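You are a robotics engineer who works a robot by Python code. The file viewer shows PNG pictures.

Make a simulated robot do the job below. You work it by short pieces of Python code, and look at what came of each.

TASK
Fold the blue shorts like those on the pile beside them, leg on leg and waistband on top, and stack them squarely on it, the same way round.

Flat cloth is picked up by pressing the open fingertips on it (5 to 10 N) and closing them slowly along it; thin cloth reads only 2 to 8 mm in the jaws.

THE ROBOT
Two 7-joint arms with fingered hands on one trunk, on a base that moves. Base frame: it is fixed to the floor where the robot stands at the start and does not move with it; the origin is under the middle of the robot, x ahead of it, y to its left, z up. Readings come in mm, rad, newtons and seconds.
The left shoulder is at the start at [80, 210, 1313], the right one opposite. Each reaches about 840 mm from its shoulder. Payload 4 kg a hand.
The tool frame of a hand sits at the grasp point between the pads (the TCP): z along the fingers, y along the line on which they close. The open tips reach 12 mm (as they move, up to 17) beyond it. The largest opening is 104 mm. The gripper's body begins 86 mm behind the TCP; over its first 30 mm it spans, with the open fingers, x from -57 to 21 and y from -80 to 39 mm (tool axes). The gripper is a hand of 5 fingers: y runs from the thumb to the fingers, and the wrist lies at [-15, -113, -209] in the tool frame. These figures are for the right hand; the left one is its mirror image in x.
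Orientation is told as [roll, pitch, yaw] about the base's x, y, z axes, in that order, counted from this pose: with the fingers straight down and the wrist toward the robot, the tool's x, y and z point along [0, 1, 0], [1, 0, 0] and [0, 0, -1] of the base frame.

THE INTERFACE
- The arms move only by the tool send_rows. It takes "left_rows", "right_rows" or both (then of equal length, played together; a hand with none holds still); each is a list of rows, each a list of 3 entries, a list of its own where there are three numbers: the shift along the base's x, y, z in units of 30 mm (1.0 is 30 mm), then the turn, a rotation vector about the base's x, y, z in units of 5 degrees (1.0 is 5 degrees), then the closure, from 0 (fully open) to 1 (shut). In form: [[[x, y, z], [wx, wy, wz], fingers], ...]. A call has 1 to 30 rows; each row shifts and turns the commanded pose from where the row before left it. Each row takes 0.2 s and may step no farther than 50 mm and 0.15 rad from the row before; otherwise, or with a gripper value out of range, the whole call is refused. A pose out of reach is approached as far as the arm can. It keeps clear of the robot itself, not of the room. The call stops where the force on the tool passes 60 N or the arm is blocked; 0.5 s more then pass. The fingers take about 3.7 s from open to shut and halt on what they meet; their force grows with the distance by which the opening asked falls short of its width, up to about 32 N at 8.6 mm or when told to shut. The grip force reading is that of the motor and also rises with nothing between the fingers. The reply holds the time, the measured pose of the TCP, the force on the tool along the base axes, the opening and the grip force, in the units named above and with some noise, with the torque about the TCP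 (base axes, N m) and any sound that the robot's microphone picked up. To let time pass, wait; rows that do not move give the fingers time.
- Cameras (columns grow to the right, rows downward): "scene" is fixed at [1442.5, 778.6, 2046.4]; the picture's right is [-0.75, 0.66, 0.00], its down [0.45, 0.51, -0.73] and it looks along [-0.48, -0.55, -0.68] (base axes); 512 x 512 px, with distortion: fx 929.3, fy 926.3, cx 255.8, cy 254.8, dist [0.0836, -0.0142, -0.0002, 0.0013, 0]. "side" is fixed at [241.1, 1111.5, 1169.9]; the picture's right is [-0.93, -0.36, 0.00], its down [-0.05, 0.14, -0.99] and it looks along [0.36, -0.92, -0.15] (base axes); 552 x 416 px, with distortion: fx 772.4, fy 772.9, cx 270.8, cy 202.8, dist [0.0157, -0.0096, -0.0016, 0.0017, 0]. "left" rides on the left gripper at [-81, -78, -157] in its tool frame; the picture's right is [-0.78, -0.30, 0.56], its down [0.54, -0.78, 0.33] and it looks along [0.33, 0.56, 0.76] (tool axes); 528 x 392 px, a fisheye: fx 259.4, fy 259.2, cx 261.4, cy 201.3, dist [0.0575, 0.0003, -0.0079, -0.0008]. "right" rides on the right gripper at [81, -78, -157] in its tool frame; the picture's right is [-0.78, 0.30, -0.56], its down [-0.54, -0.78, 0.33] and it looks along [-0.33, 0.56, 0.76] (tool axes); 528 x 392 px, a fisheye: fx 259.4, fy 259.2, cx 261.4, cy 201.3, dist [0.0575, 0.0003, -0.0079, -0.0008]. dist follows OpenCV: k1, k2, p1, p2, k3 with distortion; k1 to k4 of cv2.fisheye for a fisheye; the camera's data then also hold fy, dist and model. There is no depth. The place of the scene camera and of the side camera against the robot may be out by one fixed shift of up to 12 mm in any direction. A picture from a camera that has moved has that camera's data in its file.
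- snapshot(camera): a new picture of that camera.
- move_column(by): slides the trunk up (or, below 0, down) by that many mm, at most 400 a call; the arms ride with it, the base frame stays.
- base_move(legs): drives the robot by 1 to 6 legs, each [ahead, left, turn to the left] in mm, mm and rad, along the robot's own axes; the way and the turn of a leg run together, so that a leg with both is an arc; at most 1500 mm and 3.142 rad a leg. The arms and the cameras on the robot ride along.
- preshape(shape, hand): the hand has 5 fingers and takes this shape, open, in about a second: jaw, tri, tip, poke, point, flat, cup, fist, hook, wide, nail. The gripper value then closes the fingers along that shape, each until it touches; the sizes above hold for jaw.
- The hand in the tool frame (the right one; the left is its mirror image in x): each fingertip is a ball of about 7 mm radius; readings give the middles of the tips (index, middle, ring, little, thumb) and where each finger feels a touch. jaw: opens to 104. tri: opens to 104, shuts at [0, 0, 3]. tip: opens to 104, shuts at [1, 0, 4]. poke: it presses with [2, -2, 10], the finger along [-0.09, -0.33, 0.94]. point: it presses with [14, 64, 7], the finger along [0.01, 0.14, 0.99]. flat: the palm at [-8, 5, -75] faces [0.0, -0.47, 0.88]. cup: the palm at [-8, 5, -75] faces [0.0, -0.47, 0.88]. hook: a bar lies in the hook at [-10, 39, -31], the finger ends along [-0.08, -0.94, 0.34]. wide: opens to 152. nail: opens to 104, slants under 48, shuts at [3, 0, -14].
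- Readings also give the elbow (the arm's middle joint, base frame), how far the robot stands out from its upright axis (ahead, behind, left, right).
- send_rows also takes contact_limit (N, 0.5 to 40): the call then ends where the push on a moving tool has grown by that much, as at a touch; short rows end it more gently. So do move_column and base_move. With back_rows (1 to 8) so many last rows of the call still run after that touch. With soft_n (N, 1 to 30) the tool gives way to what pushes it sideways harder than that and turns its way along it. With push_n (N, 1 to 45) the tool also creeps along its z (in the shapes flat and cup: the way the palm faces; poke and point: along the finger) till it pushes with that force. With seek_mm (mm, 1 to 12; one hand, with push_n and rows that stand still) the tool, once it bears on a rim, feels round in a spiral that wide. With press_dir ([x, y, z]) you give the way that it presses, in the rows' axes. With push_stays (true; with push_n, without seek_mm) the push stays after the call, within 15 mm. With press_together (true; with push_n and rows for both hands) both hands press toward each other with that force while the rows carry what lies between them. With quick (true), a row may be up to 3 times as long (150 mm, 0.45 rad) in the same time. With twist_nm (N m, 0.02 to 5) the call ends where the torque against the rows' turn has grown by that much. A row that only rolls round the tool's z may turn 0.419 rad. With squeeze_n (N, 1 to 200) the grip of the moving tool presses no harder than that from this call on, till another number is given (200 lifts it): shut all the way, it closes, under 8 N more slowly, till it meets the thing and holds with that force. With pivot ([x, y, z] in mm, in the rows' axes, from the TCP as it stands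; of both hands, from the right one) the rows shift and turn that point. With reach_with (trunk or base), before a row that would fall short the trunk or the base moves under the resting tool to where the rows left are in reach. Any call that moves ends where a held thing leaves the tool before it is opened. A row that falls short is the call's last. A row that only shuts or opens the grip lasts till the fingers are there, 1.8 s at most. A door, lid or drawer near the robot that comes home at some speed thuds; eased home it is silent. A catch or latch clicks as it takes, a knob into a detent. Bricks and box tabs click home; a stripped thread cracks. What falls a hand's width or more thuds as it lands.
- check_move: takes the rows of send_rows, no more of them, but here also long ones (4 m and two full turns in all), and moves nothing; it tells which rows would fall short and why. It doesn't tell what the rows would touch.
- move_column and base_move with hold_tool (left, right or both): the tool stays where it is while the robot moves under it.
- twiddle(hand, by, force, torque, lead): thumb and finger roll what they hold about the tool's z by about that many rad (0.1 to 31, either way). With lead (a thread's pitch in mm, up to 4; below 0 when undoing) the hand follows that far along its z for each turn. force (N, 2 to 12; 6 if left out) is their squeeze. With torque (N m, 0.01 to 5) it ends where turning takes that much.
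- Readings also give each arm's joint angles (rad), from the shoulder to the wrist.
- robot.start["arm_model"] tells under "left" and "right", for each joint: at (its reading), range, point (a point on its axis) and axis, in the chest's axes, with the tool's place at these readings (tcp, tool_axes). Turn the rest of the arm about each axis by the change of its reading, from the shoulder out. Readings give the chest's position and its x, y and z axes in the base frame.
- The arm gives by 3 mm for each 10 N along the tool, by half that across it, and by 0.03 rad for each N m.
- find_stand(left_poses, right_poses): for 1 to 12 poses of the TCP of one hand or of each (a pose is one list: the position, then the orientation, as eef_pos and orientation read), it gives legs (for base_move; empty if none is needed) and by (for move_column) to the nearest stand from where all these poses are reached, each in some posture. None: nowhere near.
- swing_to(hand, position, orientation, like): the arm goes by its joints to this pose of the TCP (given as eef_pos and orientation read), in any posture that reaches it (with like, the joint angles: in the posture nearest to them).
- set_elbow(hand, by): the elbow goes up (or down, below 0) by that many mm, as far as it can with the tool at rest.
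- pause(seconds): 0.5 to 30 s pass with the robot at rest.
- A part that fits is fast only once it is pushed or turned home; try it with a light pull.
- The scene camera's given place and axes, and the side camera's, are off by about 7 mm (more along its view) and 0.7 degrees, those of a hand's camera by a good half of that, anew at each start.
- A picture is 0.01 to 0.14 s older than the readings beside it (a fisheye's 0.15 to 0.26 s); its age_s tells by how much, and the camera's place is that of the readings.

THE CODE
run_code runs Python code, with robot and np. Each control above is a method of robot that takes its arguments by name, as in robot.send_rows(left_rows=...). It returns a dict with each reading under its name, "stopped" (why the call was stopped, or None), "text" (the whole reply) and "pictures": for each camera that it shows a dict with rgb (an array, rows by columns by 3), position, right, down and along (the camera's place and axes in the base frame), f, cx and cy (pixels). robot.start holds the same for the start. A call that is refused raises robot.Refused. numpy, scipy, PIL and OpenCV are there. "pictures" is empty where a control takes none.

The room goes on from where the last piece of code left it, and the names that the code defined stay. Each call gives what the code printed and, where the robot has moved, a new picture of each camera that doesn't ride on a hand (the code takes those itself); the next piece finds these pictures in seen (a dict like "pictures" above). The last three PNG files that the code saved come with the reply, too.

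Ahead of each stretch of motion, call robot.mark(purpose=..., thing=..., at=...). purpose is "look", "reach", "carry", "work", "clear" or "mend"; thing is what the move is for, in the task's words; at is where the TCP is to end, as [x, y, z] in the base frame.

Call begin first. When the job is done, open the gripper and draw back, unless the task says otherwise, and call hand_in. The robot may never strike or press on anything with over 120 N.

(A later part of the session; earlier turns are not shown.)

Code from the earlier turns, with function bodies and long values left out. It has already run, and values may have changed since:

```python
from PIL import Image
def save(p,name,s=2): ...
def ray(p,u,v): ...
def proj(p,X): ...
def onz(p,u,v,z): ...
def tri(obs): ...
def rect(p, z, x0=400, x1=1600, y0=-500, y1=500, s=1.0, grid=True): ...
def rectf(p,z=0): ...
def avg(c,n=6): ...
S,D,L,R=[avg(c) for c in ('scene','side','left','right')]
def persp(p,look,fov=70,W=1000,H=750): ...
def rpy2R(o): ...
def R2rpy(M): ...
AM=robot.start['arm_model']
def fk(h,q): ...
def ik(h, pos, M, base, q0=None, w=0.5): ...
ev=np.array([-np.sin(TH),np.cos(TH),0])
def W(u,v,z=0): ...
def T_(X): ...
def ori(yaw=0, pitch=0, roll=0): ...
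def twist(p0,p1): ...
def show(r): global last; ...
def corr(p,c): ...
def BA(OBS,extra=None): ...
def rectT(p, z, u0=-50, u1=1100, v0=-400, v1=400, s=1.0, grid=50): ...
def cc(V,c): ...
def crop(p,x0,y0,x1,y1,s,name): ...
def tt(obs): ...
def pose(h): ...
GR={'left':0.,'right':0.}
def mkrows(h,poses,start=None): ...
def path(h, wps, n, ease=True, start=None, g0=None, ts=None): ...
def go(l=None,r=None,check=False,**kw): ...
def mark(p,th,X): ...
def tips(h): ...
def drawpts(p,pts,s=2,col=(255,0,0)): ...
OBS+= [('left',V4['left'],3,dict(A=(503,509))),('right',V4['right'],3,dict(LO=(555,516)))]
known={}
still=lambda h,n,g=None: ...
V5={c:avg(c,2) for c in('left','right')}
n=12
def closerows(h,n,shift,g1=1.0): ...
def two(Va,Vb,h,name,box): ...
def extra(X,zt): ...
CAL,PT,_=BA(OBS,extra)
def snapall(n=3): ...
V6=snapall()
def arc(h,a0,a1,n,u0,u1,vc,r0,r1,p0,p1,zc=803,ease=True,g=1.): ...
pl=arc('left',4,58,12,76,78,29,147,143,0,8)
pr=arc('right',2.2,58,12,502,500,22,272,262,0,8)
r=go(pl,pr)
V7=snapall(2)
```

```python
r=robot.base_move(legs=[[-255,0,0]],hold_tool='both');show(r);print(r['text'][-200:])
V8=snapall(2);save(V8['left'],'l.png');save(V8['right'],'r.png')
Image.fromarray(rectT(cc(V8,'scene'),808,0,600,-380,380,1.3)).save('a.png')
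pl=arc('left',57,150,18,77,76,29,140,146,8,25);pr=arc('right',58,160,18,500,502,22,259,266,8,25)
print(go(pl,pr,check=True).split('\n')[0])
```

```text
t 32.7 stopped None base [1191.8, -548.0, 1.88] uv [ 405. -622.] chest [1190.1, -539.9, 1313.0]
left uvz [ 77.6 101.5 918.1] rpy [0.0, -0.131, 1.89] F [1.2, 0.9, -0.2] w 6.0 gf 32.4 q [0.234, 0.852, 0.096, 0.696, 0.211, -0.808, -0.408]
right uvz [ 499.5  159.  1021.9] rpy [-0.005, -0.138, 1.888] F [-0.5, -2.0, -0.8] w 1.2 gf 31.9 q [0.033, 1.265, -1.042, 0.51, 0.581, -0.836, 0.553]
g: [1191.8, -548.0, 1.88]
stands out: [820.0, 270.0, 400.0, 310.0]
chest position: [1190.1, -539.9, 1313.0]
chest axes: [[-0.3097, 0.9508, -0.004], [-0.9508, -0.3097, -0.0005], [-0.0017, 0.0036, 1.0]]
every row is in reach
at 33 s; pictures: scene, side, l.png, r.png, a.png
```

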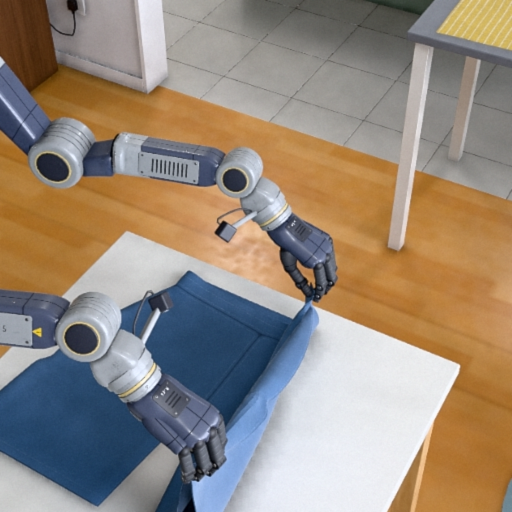

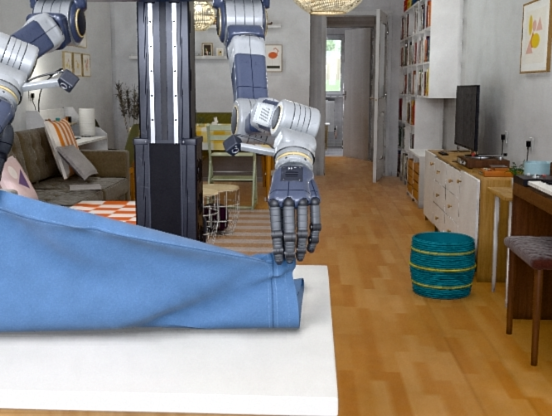

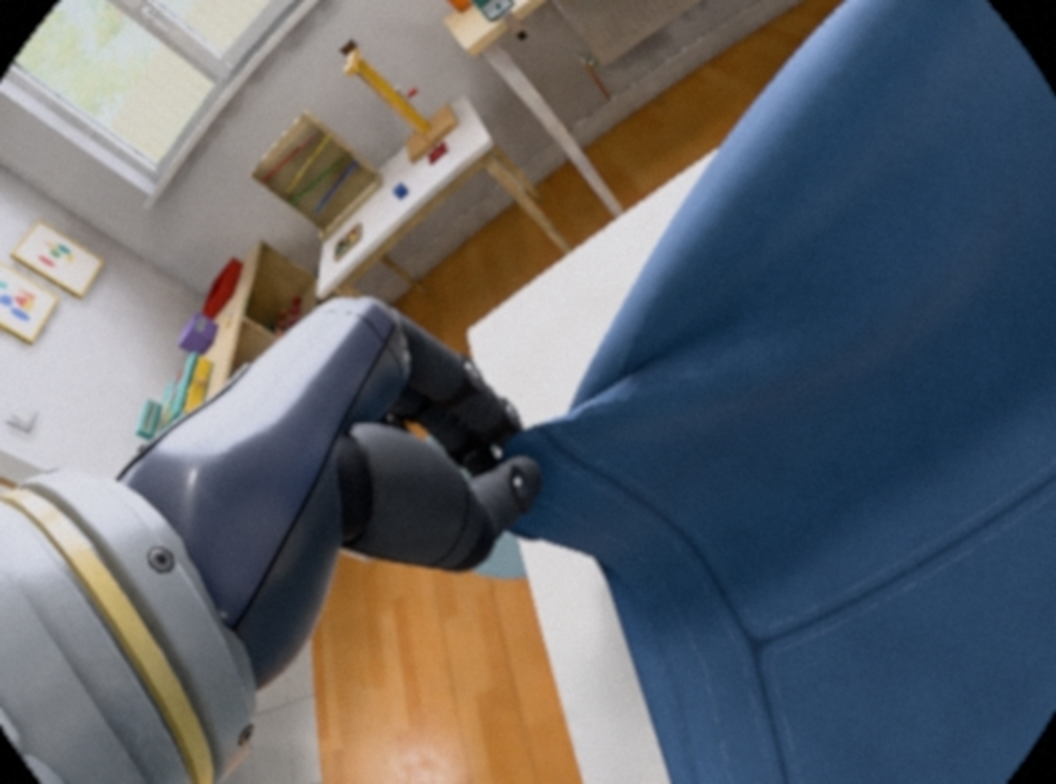

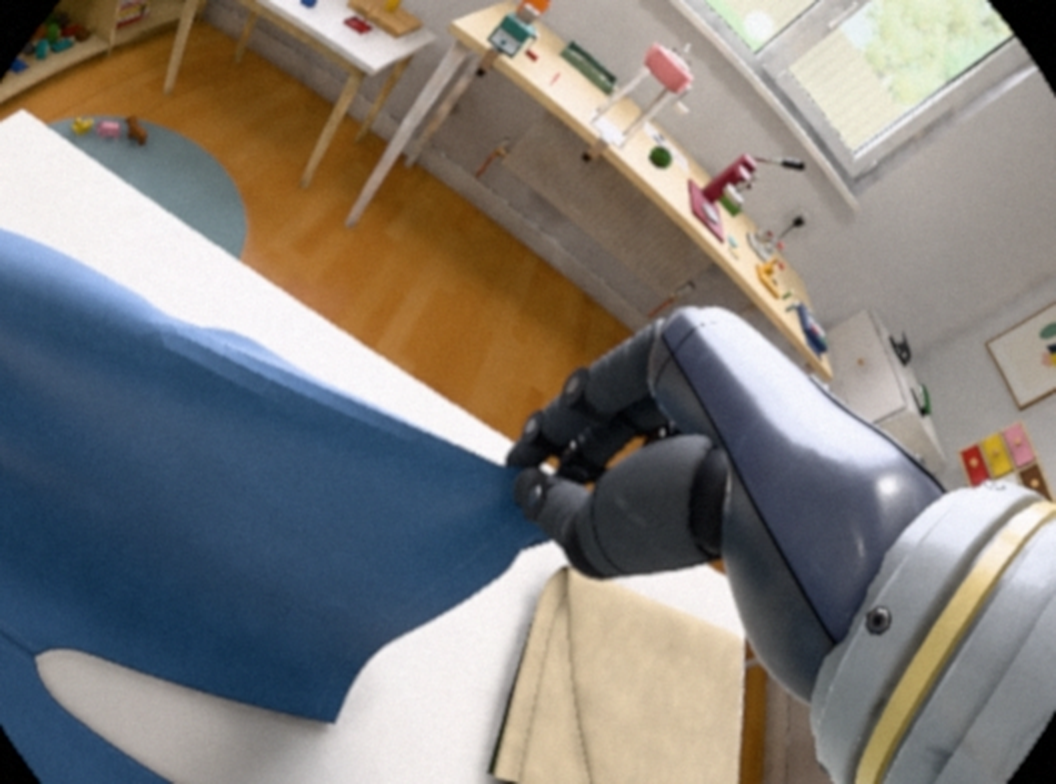

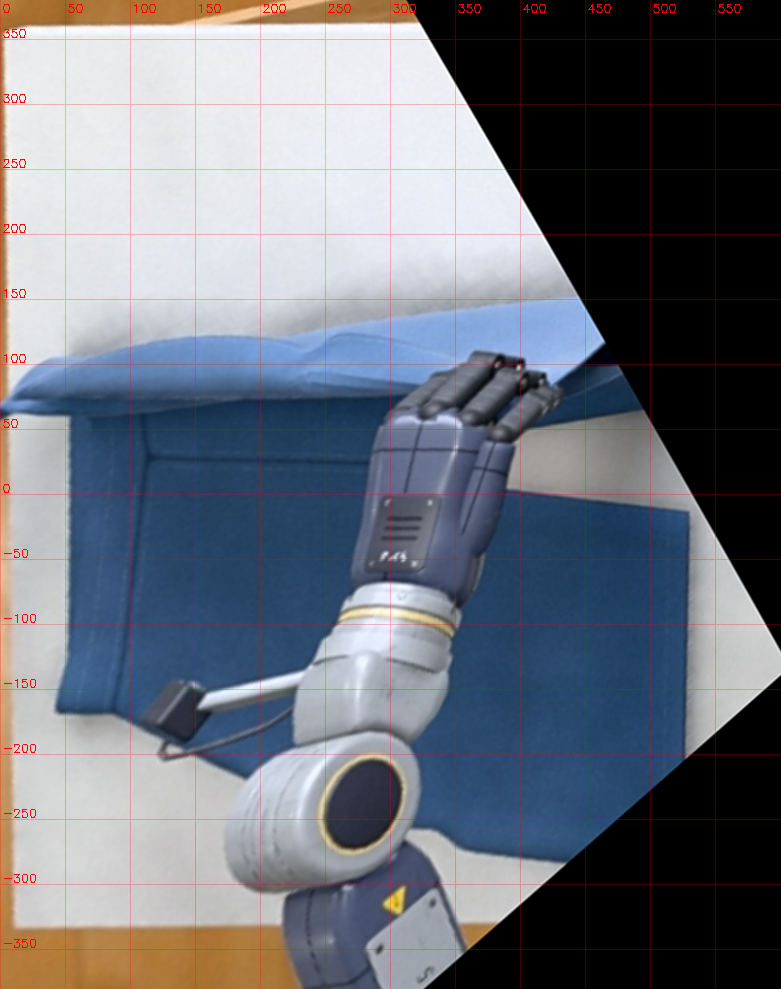

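```python
pl=arc('left',57,156,20,77,75,29,140,156,8,25);pr=arc('right',58,162,20,500,501,22,259,275,8,25)
print(go(pl,pr,check=True).split('\n')[0])
mark('work','left leg of the blue shorts',W(501,-260,825))
r=go(pl,pr)
V9=snapall(2);save(V9['left'],'l.png');save(V9['right'],'r.png')
Image.fromarray(rectT(cc(V9,'scene'),808,0,600,-380,200,1.6)).save('a.png')
```

```text
every row is in reach
t 37.6 stopped None base [1191.8, -547.9, 1.88] uv [ 405. -622.] chest [1191.2, -542.1, 1312.8]
left uvz [  75.7 -114.4  866.6] rpy [0.004, -0.436, 1.888] F [1.9, 0.5, 0.0] w 5.8 gf 31.7 q [0.346, -0.047, 0.183, 1.534, 0.84, -0.641, -0.986]
right uvz [ 501.3 -240.5  888.3] rpy [0.0, -0.433, 1.892] F [-2.0, 0.4, 0.1] w 0.4 gf 31.8 q [1.063, 0.733, -2.562, 1.895, -0.723, -1.37, 1.803]
['left_moment: [-0.09, 0.0, -0.03]', 'left_fingertips: [[-4.3, 15.3, 5.1], [12.2, 9.6, 3.3], [26.9, 4.5, 0.3], [42.4, 7.2, -12.4], [-2.9, 2.8, -1.2]]', 'right_moment: [-0.02, -0.02, 0.07]', 'right_fingertips: [[8.0, 11.8, 5.7], [-10.9, 8.1, 2.7], [-27.9, 3.3, -0.1], [-41.6, 4.0, -11.7], [1.8, 1.8, -0.9]]', "left joints allow a turn about the tool's z of: [4.538, -0.175]", "right joints allow a turn about the tool's z of: [3.491, 0.0]"]
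at 38 s; pictures: scene, side, l.png, r.png, a.png
```

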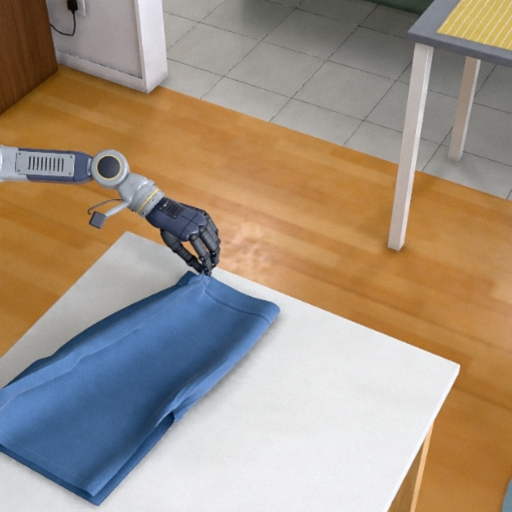

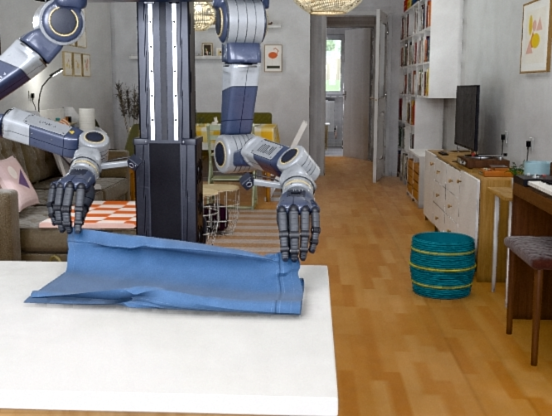

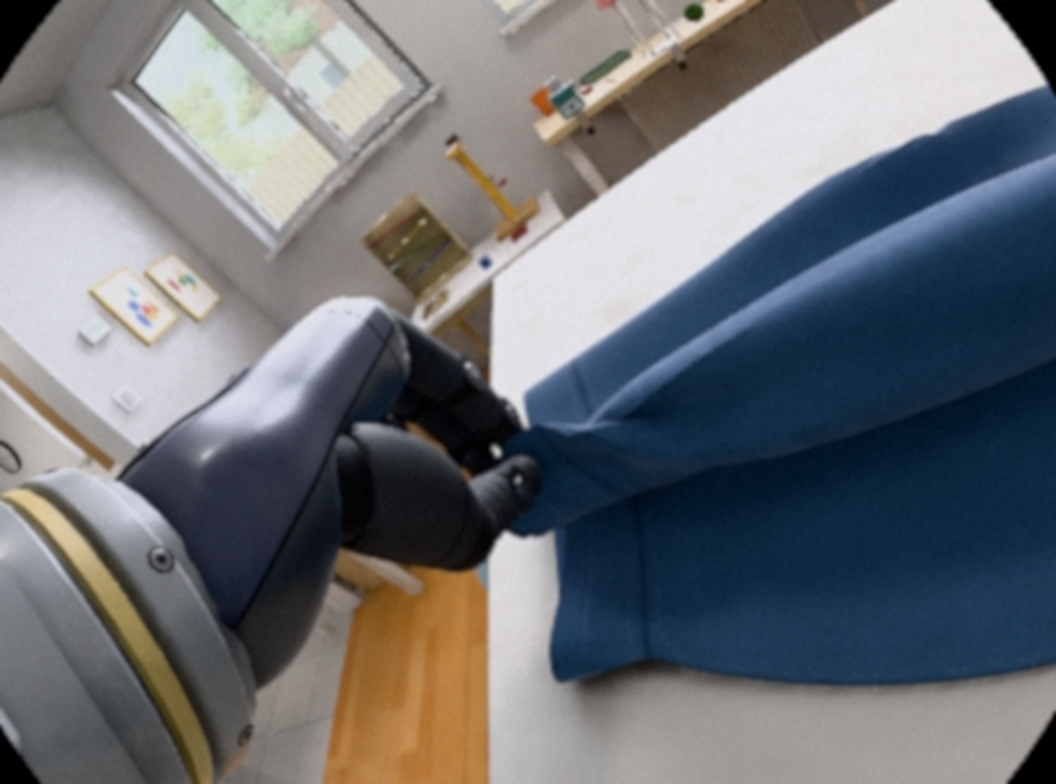

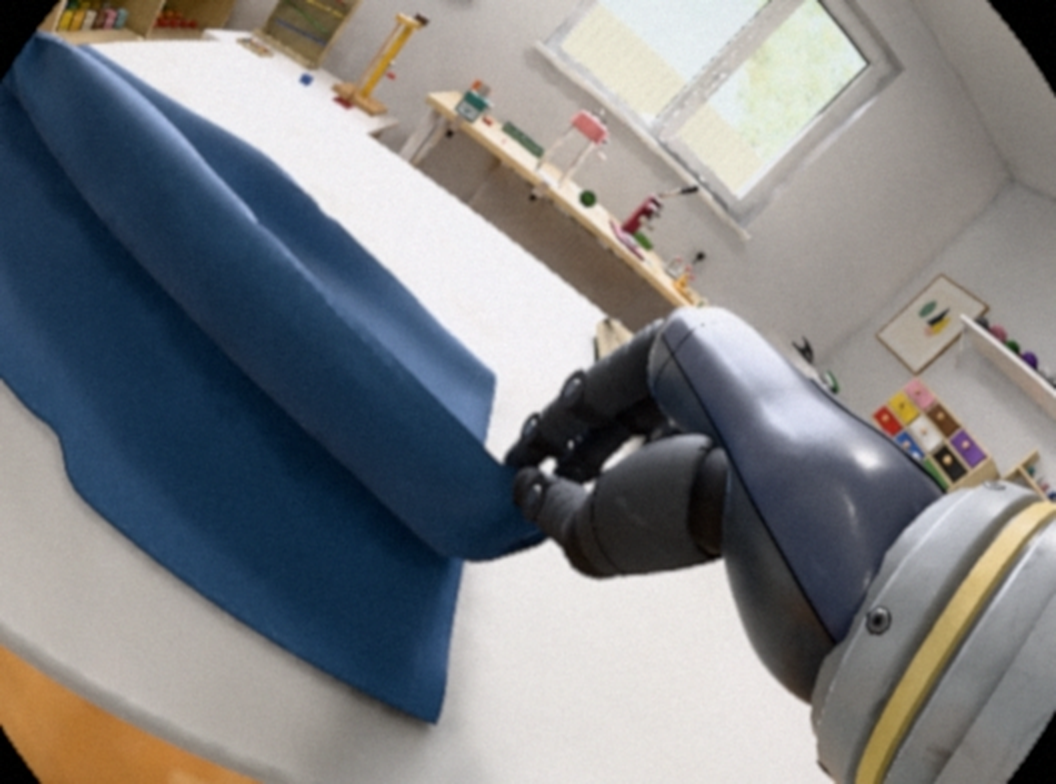

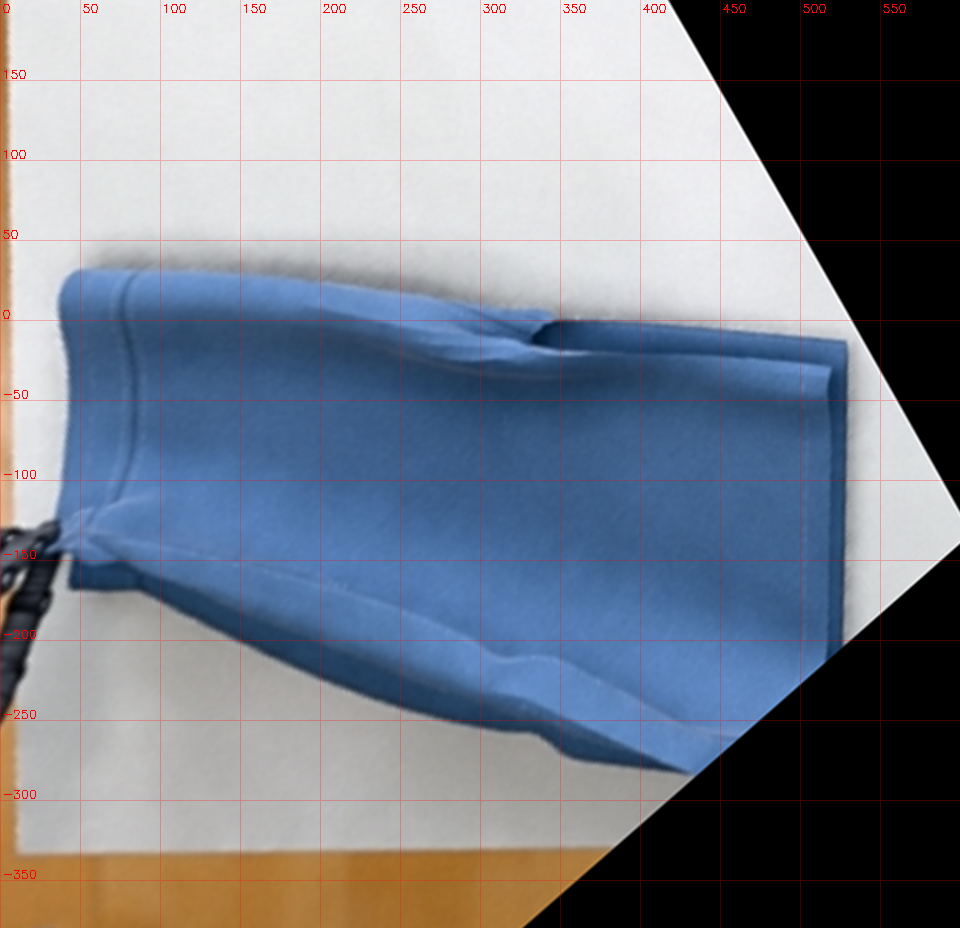

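```python
for pit in (30,40,50,60):
    pl=path('left',[(W(77,-138,850),ori(0,(25+pit)/2),1),(W(78,-152,828),ori(0,pit),1)],8)
    pr=path('right',[(W(503,-255,860),ori(0,(25+pit)/2),1),(W(505,-265,828),ori(0,pit),1)],8)
    pl2=pl+[(W(78,-200,870),ori(0,pit),.4)];pr2=pr+[(W(505,-310,870),ori(0,pit),.4)]
    print(pit,go(pl2,pr2,check=True).split('left fingertips')[0])
crop(V9['side'],10,215,320,330,4,'a.png');crop(V9['scene'],0,250,300,512,3.5,'b.png')
print(last['right_elbow'],T_(last['right_elbow']))
```

```text
30 right hand would fall short: row 2, 3, 4, 5, 6, 7, 8, 9 (row 2: joint 3 at its end (1 is at the shoulder); short by 6.0 mm and 0.0 rad; another posture of the arm reaches the last pose; with reach_with the robot looks for a place from which the rows are in reach)

40 right hand would fall short: row 2, 3, 4, 5, 6, 7, 8, 9 (row 2: joint 3 at its end (1 is at the shoulder); short by 8.0 mm and 0.035 rad; another posture of the arm reaches the last pose; with reach_with the robot looks for a place from which the rows are in reach)

50 right hand would fall short: row 2, 3, 4, 5, 6, 7, 8, 9 (row 2: joint 3 at its end (1 is at the shoulder); short by 8.0 mm and 0.052 rad; another posture of the arm reaches the last pose; with reach_with the robot looks for a place from which the rows are in reach)

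60 right hand would fall short: row 2, 3, 4, 5, 6, 7, 8, 9 (row 2: joint 3 at its end (1 is at the shoulder); short by 9.0 mm and 0.087 rad; another posture of the arm reaches the last pose; with reach_with the robot looks for a place from which the rows are in reach)

[1520.0, -255.0, 1101.0] [ 808.69961618 -446.50748122 1101.        ]
at 38 s; pictures: scene, side, a.png, b.png
```

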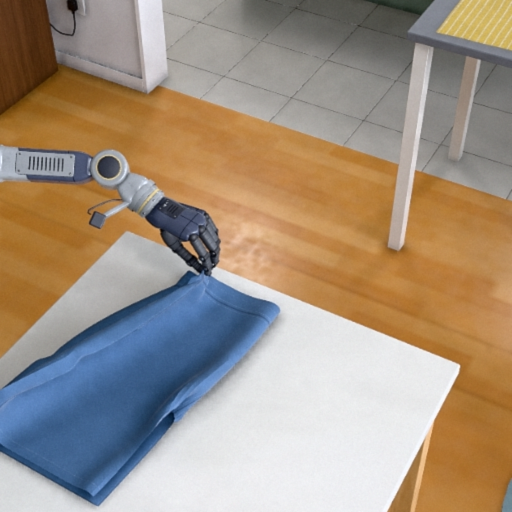

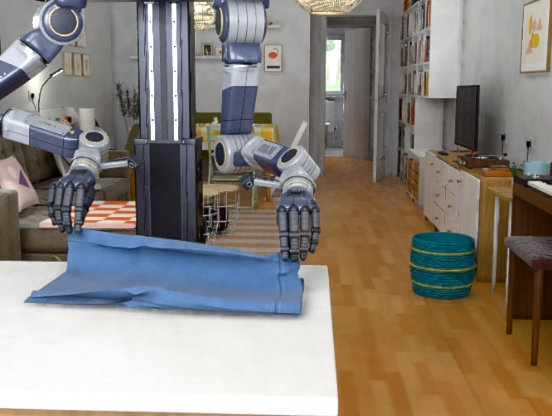

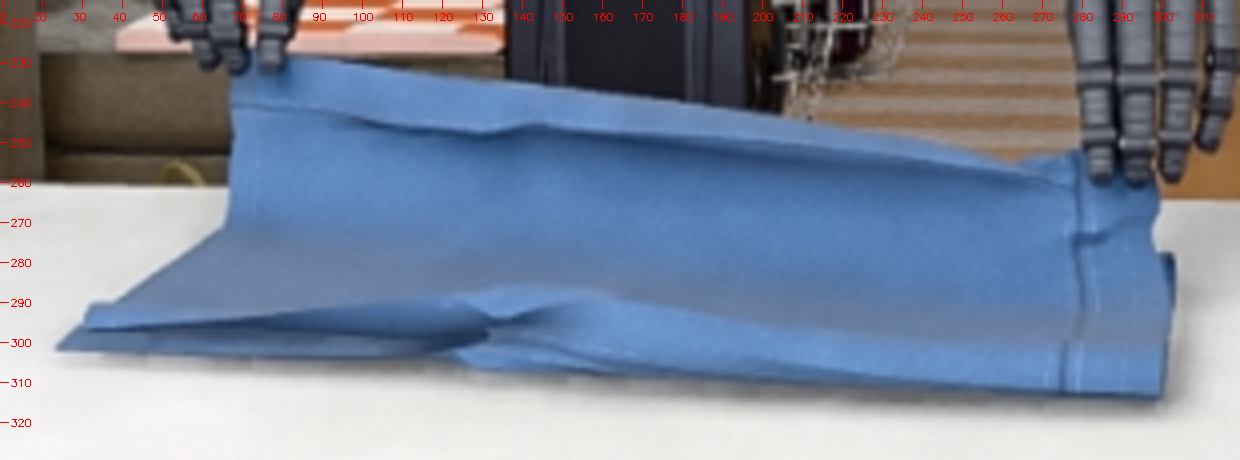

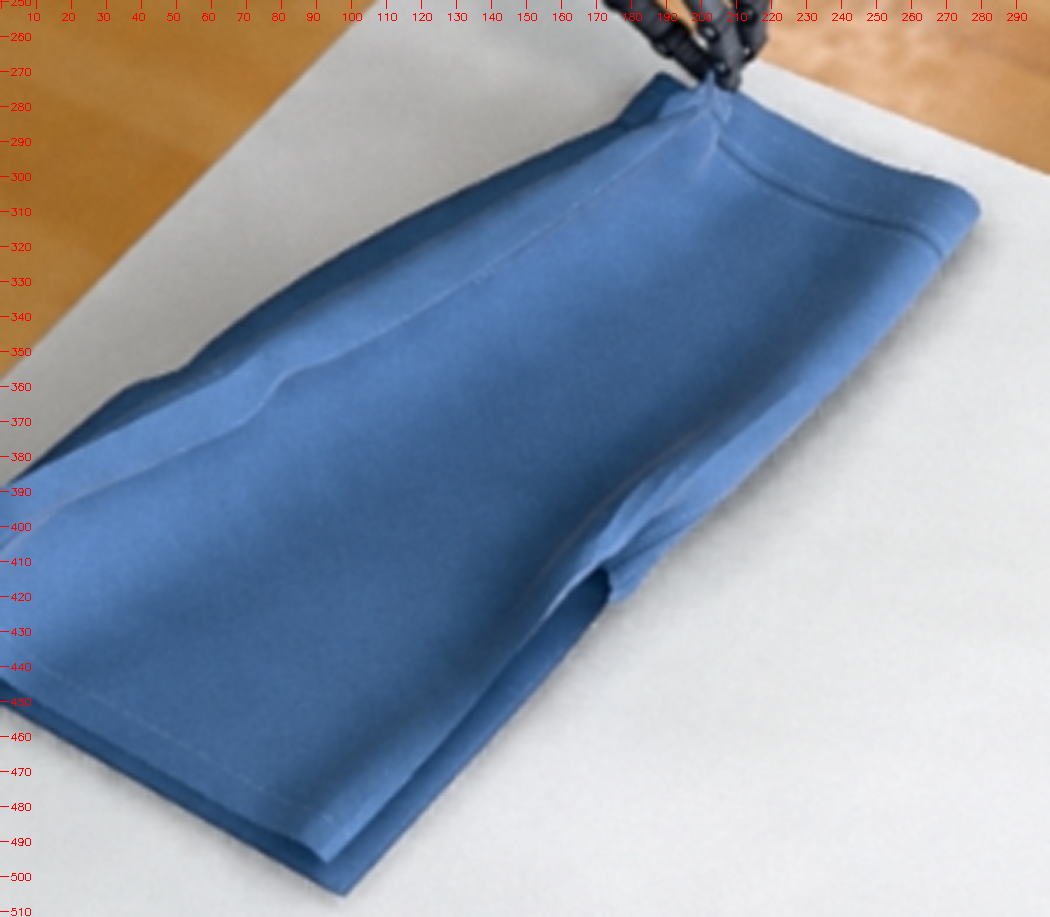

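```python
def curbase(): c=last['chest position'];return (c[0],c[1],float(np.arctan2(last['chest axes'][0][1],last['chest axes'][0][0])),c[2])
def sols(h,pos,M,base,N=40,seed=0):
    rg=np.array(AM[h]['range']);rs=np.random.RandomState(seed);out=[]
    for i in range(N):
        q0=rs.uniform(rg[:,0],rg[:,1]);q,e,pts=ik(h,pos,M,base,q0,w=0.05)
        if e<1: out.append((q,T_(pts[3]),np.min(np.minimum(q-rg[:,0],rg[:,1]-q))))
    return sorted(out,key=lambda s:s[0][2])
for nm,(X,M) in (('now',pose('right')),('end',(W(505,-265,828),ori(0,50)))):
    print(nm)
    for q,el,m in sols('right',X,M,curbase()): print(q.round(2),el.round(),round(m,2))
```

```text
now
[ 0.76 -0.82 -0.6   1.89  0.34 -0.19 -0.86] [ 464. -713. 1120.] 0.33
[ 0.74 -0.81 -0.6   1.89  0.27 -0.19 -0.78] [ 468. -715. 1118.] 0.34
[ 0.57 -0.73 -0.58  1.89 -0.38 -0.19 -0.01] [ 509. -723. 1101.] 0.42
[ 1.17 -1.04 -0.56  1.89 -2.14  0.47  1.29] [ 373. -651. 1176.] 0.11
[ 0.43 -0.67 -0.55  1.89 -0.73 -0.26  0.42] [ 542. -725. 1088.] 0.48
[ 1.28 -1.1  -0.53  1.89  1.02 -0.56 -1.97] [ 355. -626. 1193.] 0.05
[ 1.28 -1.1  -0.53  1.89 -2.12  0.57  1.17] [ 355. -626. 1193.] 0.05
[ 0.31 -0.63 -0.52  1.89  2.28  0.32 -2.52] [ 567. -723. 1080.] 0.49
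[-0.1  -0.52 -0.35  1.89 -1.02 -0.52  0.99] [ 639. -704. 1062.] 0.63
[-0.25 -0.5  -0.27  1.89 -1.03 -0.58  1.06] [ 661. -694. 1059.] 0.65
[-0.66 -0.47 -0.05  1.89  2.13  0.75 -1.91] [ 711. -660. 1054.] 0.67
[-0.71 -0.47 -0.02  1.89 -1.01 -0.77  1.24] [ 716. -655. 1054.] 0.67
[-1.03 -0.48  0.16  1.89  2.16  0.89 -1.79] [ 747. -622. 1056.] 0.67
[-1.04 -0.48  0.17  1.89 -0.98 -0.89  1.36] [ 749. -621. 1056.] 0.67
[-1.19 -0.49  0.24  1.89  2.18  0.95 -1.74] [ 762. -603. 1058.] 0.66
[-1.28 -0.5   0.29  1.89  2.2   0.99 -1.71] [ 769. -592. 1060.] 0.59
[-1.38 -0.52  0.34  1.89 -0.93 -1.03  1.47] [ 777. -578. 1062.] 0.49
[-1.5  -0.55  0.4   1.89 -0.9  -1.08  1.52] [ 787. -559. 1066.] 0.36
[-1.57 -0.56  0.43  1.89 -0.89 -1.11  1.55] [ 791. -548. 1069.] 0.3
end
[ 0.3  -0.6  -0.39  1.32  0.04  0.77 -0.24] [ 568. -718. 1076.] 0.55
[ 0.6  -0.67 -0.38  1.32 -0.4   0.8   0.03] [ 507. -709. 1090.] 0.48
[-0.08 -0.52 -0.34  1.32  0.53  0.83 -0.53] [ 636. -704. 1062.] 0.63
[-0.14 -0.51 -0.33  1.32  0.59  0.85 -0.57] [ 645. -700. 1060.] 0.64
[-0.2  -0.5  -0.32  1.32  0.65  0.86 -0.6 ] [ 653. -696. 1059.] 0.65
[-0.3  -0.49 -0.3   1.32  0.75  0.9  -0.65] [ 667. -688. 1057.] 0.67
[-0.38 -0.48 -0.27  1.32 -2.32 -0.92  2.45] [ 678. -681. 1055.] 0.54
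[-0.46 -0.47 -0.25  1.32 -2.25 -0.95  2.42] [ 688. -673. 1053.] 0.58
[-0.51 -0.46 -0.24  1.32  0.92  0.97 -0.73] [ 693. -669. 1053.] 0.69
[-0.69 -0.44 -0.18  1.32  1.06  1.04 -0.79] [ 711. -650. 1050.] 0.71
[-0.88 -0.43 -0.11  1.32  1.18  1.11 -0.83] [ 728. -629. 1049.] 0.72
[-0.95 -0.43 -0.09  1.32 -1.92 -1.14  2.3 ] [ 733. -622. 1048.] 0.7
[ 1.82 -0.89 -0.05  1.32  1.33 -1.57 -2.71] [ 378. -479. 1140.] 0.05
[ 1.82 -0.89 -0.05  1.32 -1.81  1.57  0.43] [ 378. -479. 1140.] 0.05
[-1.21 -0.42  0.01  1.32  1.37  1.24 -0.87] [ 749. -590. 1048.] 0.66
[-1.47 -0.43  0.11  1.32 -1.62 -1.35  2.26] [ 759. -557. 1049.] 0.4
[-1.61 -0.44  0.16  1.32  1.6   1.41 -0.88] [ 762. -537. 1050.] 0.26
at 38 s; pictures: none, as the robot has not moved
```

```python
def track(h,poses,base,q=None,w=0.3,verbose=True):
    q=np.array(last[h+'_joint angles']) if q is None else q;worst=0
    for P_,M_,g in poses:
        q,e,pts=ik(h,P_,M_,base,q,w);worst=max(worst,e)
    if verbose: print(h,'worst',round(worst,1),q.round(2),'elbow',T_(pts[3]).round(),'wrist',T_(pts[5]).round())
    return q
for back in (0,80,140,200):
  for pit in (45,60):
    b=curbase();b=(b[0]-back*ev[0],b[1]-back*ev[1],b[2],b[3]);print(back,pit)
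    pr=[(*pose('right'),1)]*3+path('right',[(W(503,-255,860),ori(0,(25+pit)/2),1),(W(505,-265,828),ori(0,pit),1),(W(505,-310,865),ori(0,pit),1)],8)
    track('right',pr,b)
    pl=[(*pose('left'),1)]*3+path('left',[(W(77,-138,850),ori(0,(25+pit)/2),1),(W(78,-152,828),ori(0,pit),1),(W(78,-200,865),ori(0,pit),1)],8)
    track('left',pl,b)
```

```text
0 45
right worst 53.8 [ 0.43  0.52 -2.52  1.5  -0.77 -1.96  2.14] elbow [ 696. -396. 1061.] wrist [ 448. -512.  938.]
left worst 0.0 [ 0.51 -0.33  0.23  1.47  1.88 -0.77 -2.02] elbow [ 256. -635. 1035.] wrist [  63. -428.  933.]
0 60
right worst 55.5 [ 0.56  0.29 -2.52  1.05 -1.21 -1.96  2.3 ] elbow [ 680. -460. 1030.] wrist [ 453. -522.  842.]
left worst 0.0 [ 0.59 -0.25  0.21  1.2   2.22 -1.07 -2.38] elbow [ 252. -613. 1027.] wrist [  63. -438.  871.]
80 45
right worst 28.0 [ 0.59  0.65 -2.52  1.51 -0.83 -1.73  2.16] elbow [ 736. -465. 1085.] wrist [ 481. -526.  938.]
left worst 0.0 [ 0.3  -0.13  0.27  1.34  1.89 -0.59 -2.  ] elbow [ 218. -671. 1018.] wrist [  63. -428.  933.]
80 60
right worst 26.1 [ 0.53  0.49 -2.52  1.17 -1.09 -1.87  2.34] elbow [ 706. -491. 1056.] wrist [ 484. -540.  860.]
left worst 0.0 [ 0.26 -0.08  0.34  1.07  2.36 -0.9  -2.48] elbow [ 213. -655. 1015.] wrist [  63. -438.  871.]
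140 45
right worst 0.0 [ 0.85  0.68 -2.49  1.48 -1.04 -1.4   2.17] elbow [ 776. -557. 1090.] wrist [ 520. -538.  933.]
left worst 0.0 [ 0.13  0.04  0.38  1.19  1.86 -0.53 -2.  ] elbow [ 204. -681. 1012.] wrist [  63. -428.  933.]
140 60
right worst 0.0 [ 0.73  0.58 -2.5   1.21 -1.23 -1.6   2.36] elbow [ 745. -556. 1071.] wrist [ 520. -548.  871.]
left worst 0.0 [ 0.04  0.11  0.57  0.92  2.3  -0.87 -2.5 ] elbow [ 206. -661. 1013.] wrist [  63. -438.  871.]
200 45
right worst 0.0 [ 0.71  0.73 -2.32  1.36 -0.95 -1.28  2.2 ] elbow [ 765. -589. 1099.] wrist [ 520. -538.  933.]
left worst 0.0 [ 0.06  0.25  0.5   1.    1.79 -0.53 -2.04] elbow [ 203. -680. 1018.] wrist [  63. -428.  933.]
200 60
right worst 0.0 [ 0.57  0.64 -2.34  1.1  -1.14 -1.5   2.42] elbow [ 732. -587. 1081.] wrist [ 520. -548.  871.]
left worst 1.5 [ 0.03  0.33  0.73  0.7   2.12 -0.9  -2.54] elbow [ 208. -652. 1025.] wrist [  63. -438.  871.]
at 38 s; pictures: none, as the robot has not moved
```

```python
r=robot.base_move(legs=[[-170,0,0]],hold_tool='both');show(r)
pit=50
pl=path('left',[(W(77,-140,850),ori(0,(25+pit)/2),1),(W(78,-150,830),ori(0,pit),1)],8)
pr=path('right',[(W(503,-256,860),ori(0,(25+pit)/2),1),(W(505,-266,830),ori(0,pit),1)],8)
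c=go(pl+[(W(78,-195,870),ori(0,pit),.4)],pr+[(W(505,-310,870),ori(0,pit),.4)],check=True);print(c)
if c.startswith('every'):
    r=go(pl,pr)
    V10=snapall(2);save(V10['left'],'l.png');save(V10['right'],'r.png')
    Image.fromarray(rectT(cc(V10,'scene'),812,0,600,-380,200,1.6)).save('a.png')
```

```text
t 42.0 stopped None base [1243.5, -706.9, 1.887] uv [ 404. -789.] chest [1243.1, -701.8, 1313.3]
left uvz [  75.9 -112.6  866.5] rpy [0.004, -0.435, 1.888] F [1.4, -0.8, -1.7] w 5.8 gf 32.3 q [0.264, 0.489, 0.12, 0.92, 0.7, -0.466, -0.876]
right uvz [ 501.1 -238.9  888. ] rpy [0.004, -0.436, 1.888] F [-2.2, 0.7, 0.4] w 0.4 gf 32.5 q [0.745, 0.784, -1.953, 1.522, -0.426, -0.988, 1.63]
every row is in reach
left fingertips at the last pose, as now bent (base frame): [[747.0, -232.0, 879.0], [733.0, -242.0, 876.0], [721.0, -252.0, 874.0], [708.0, -264.0, 883.0], [750.0, -246.0, 873.0]]
right fingertips at the last pose, as now bent (base frame): [[1177.0, -212.0, 875.0], [1197.0, -211.0, 873.0], [1214.0, -211.0, 872.0], [1231.0, -214.0, 881.0], [1187.0, -221.0, 872.0]]
t 44.6 stopped None base [1243.5, -706.9, 1.887] uv [ 404. -789.] chest [1243.3, -702.7, 1313.3]
left uvz [  77.9 -150.4  830.3] rpy [-0.002, -0.873, 1.89] F [0.6, 1.4, 0.1] w 5.6 gf 32.1 q [0.201, 0.367, 0.4, 0.644, 2.171, -0.693, -2.494]
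right uvz [ 504.9 -265.5  829.5] rpy [0.005, -0.871, 1.89] F [-3.8, -0.1, 1.3] w 0.2 gf 31.6 q [0.737, 0.534, -2.175, 1.093, -1.271, -1.178, 2.33]
['left_moment: [-0.06, -0.1, -0.16]', 'left_fingertips: [[-4.3, 15.3, 5.1], [12.1, 10.3, 4.2], [26.5, 4.2, 0.0], [42.8, 5.2, -11.3], [-2.9, 2.8, -1.2]]', 'right_moment: [-0.02, -0.06, -0.41]', 'right_fingertips: [[8.0, 11.8, 5.7], [-10.9, 8.1, 2.7], [-27.9, 3.3, -0.1], [-41.6, 4.0, -11.7], [1.8, 1.8, -0.9]]', "left joints allow a turn about the tool's z of: [5.411, -2.094]", "right joints allow a turn about the tool's z of: [1.571, -2.094]"]
at 45 s; pictures: scene, side, l.png, r.png, a.png
```

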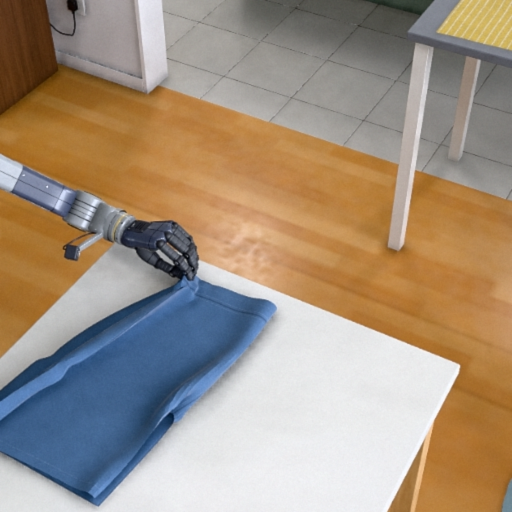

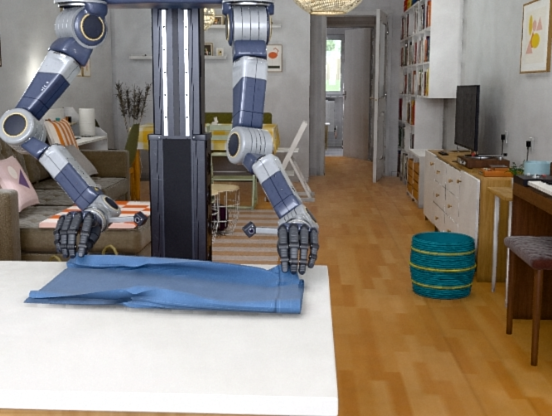

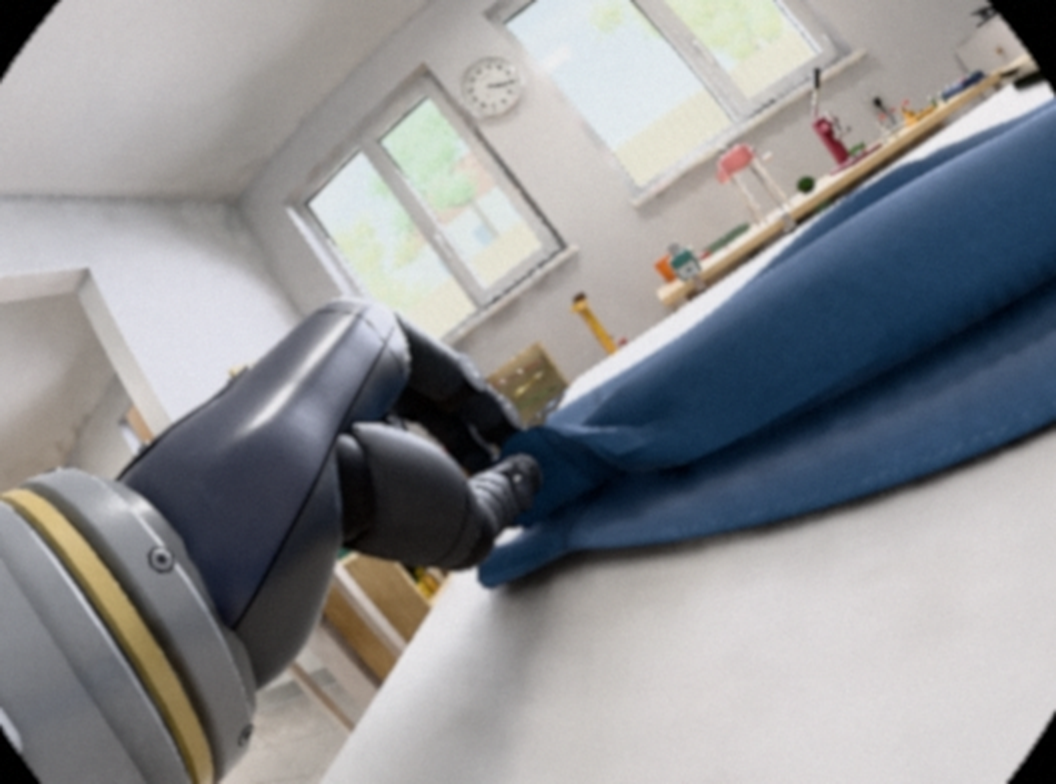

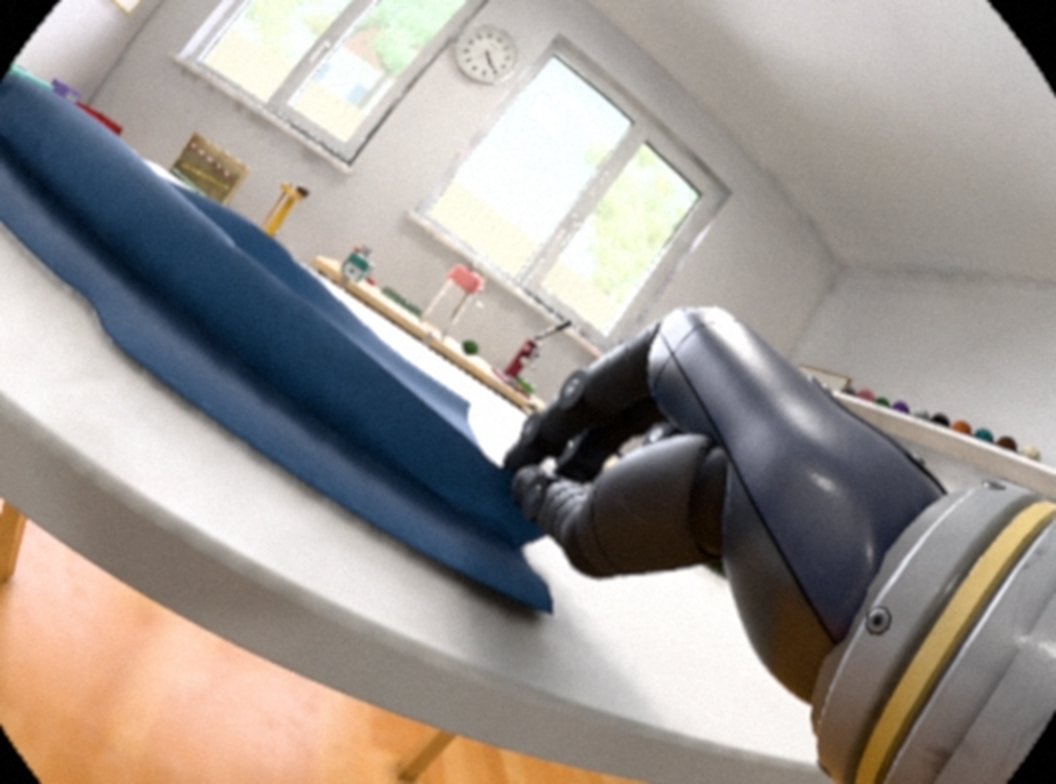

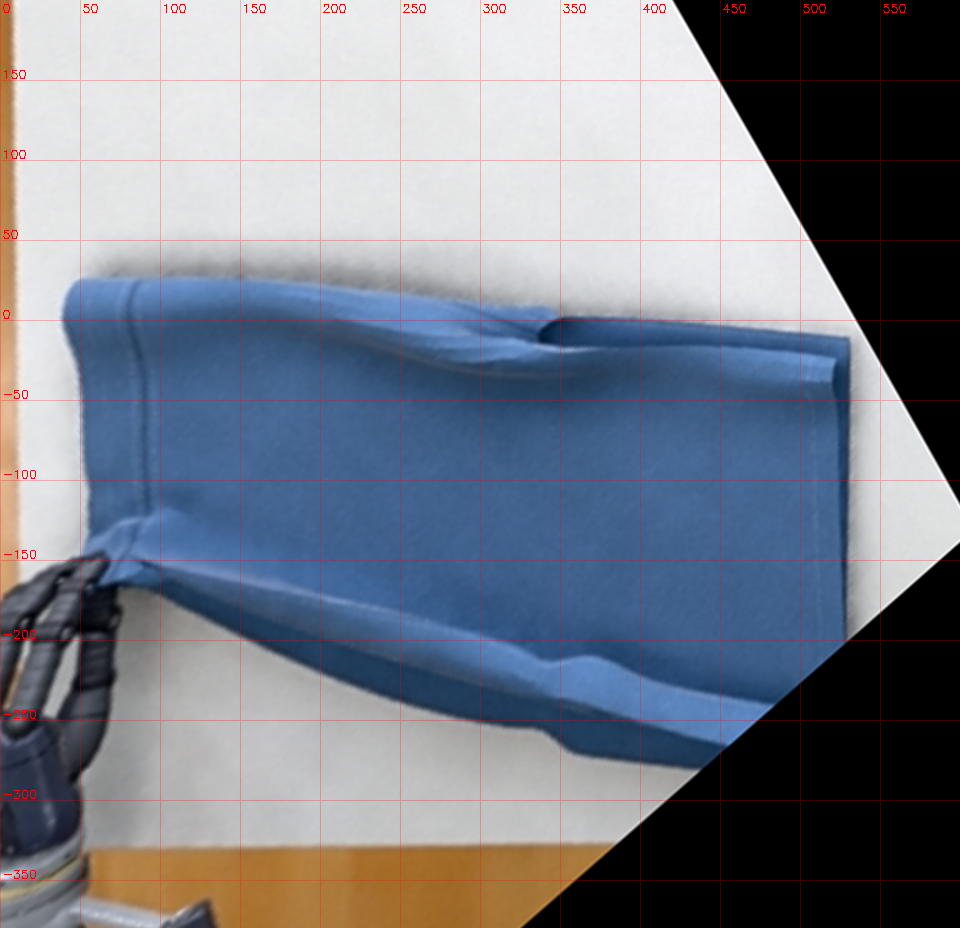

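```python
mark('clear','left leg of the blue shorts',W(505,-320,885))
ts=[.2,.45,.7,1.]
pl=path('left',[(W(78,-151,832),ori(0,50),.8),(W(78,-156,837),ori(0,50),.62),(W(78,-182,855),ori(0,47),.55),(W(78,-215,890),ori(0,35),.5)],14,ease=False,ts=ts)
pr=path('right',[(W(505,-267,832),ori(0,50),.8),(W(505,-272,837),ori(0,50),.62),(W(505,-298,855),ori(0,47),.55),(W(505,-320,890),ori(0,35),.5)],14,ease=False,ts=ts)
print(go(pl,pr,check=True).split('\n')[0])
r=go(pl,pr)
V11=snapall(2);save(V11['left'],'l.png');save(V11['right'],'r.png')
Image.fromarray(rectT(cc(V11,'scene'),812,0,600,-380,200,1.6)).save('a.png')
```

```text
every row is in reach
t 48.4 stopped None base [1243.5, -706.8, 1.887] uv [ 404. -789.] chest [1243.8, -703.0, 1313.3]
left uvz [  78.4 -215.   889.9] rpy [0.002, -0.616, 1.888] F [0.7, 1.0, -0.7] w 51.4 gf 0.2 q [0.278, 0.089, 0.195, 1.36, 1.126, -0.489, -1.246]
right uvz [ 505.7 -320.8  890.4] rpy [-0.007, -0.616, 1.892] F [-1.1, -0.3, -0.3] w 51.2 gf 0.1 q [1.021, 0.679, -2.347, 1.667, -0.88, -1.175, 1.848]
['left_moment: [0.04, 0.05, -0.01]', 'left_fingertips: [[-6.5, 32.9, 3.9], [11.7, 33.3, 4.2], [27.7, 32.6, -0.5], [42.6, 34.9, -12.6], [-0.3, -34.2, 2.6]]', 'right_moment: [0.05, -0.06, -0.2]', 'right_fingertips: [[6.2, 33.1, 4.1], [-11.0, 32.6, 3.9], [-28.1, 33.4, -0.2], [-42.7, 35.1, -12.1], [-0.1, -34.1, 3.2]]', "left joints allow a turn about the tool's z of: [4.887, -0.175]", "right joints allow a turn about the tool's z of: [2.618, -5.76]"]
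at 48 s; pictures: scene, side, l.png, r.png, a.png
```

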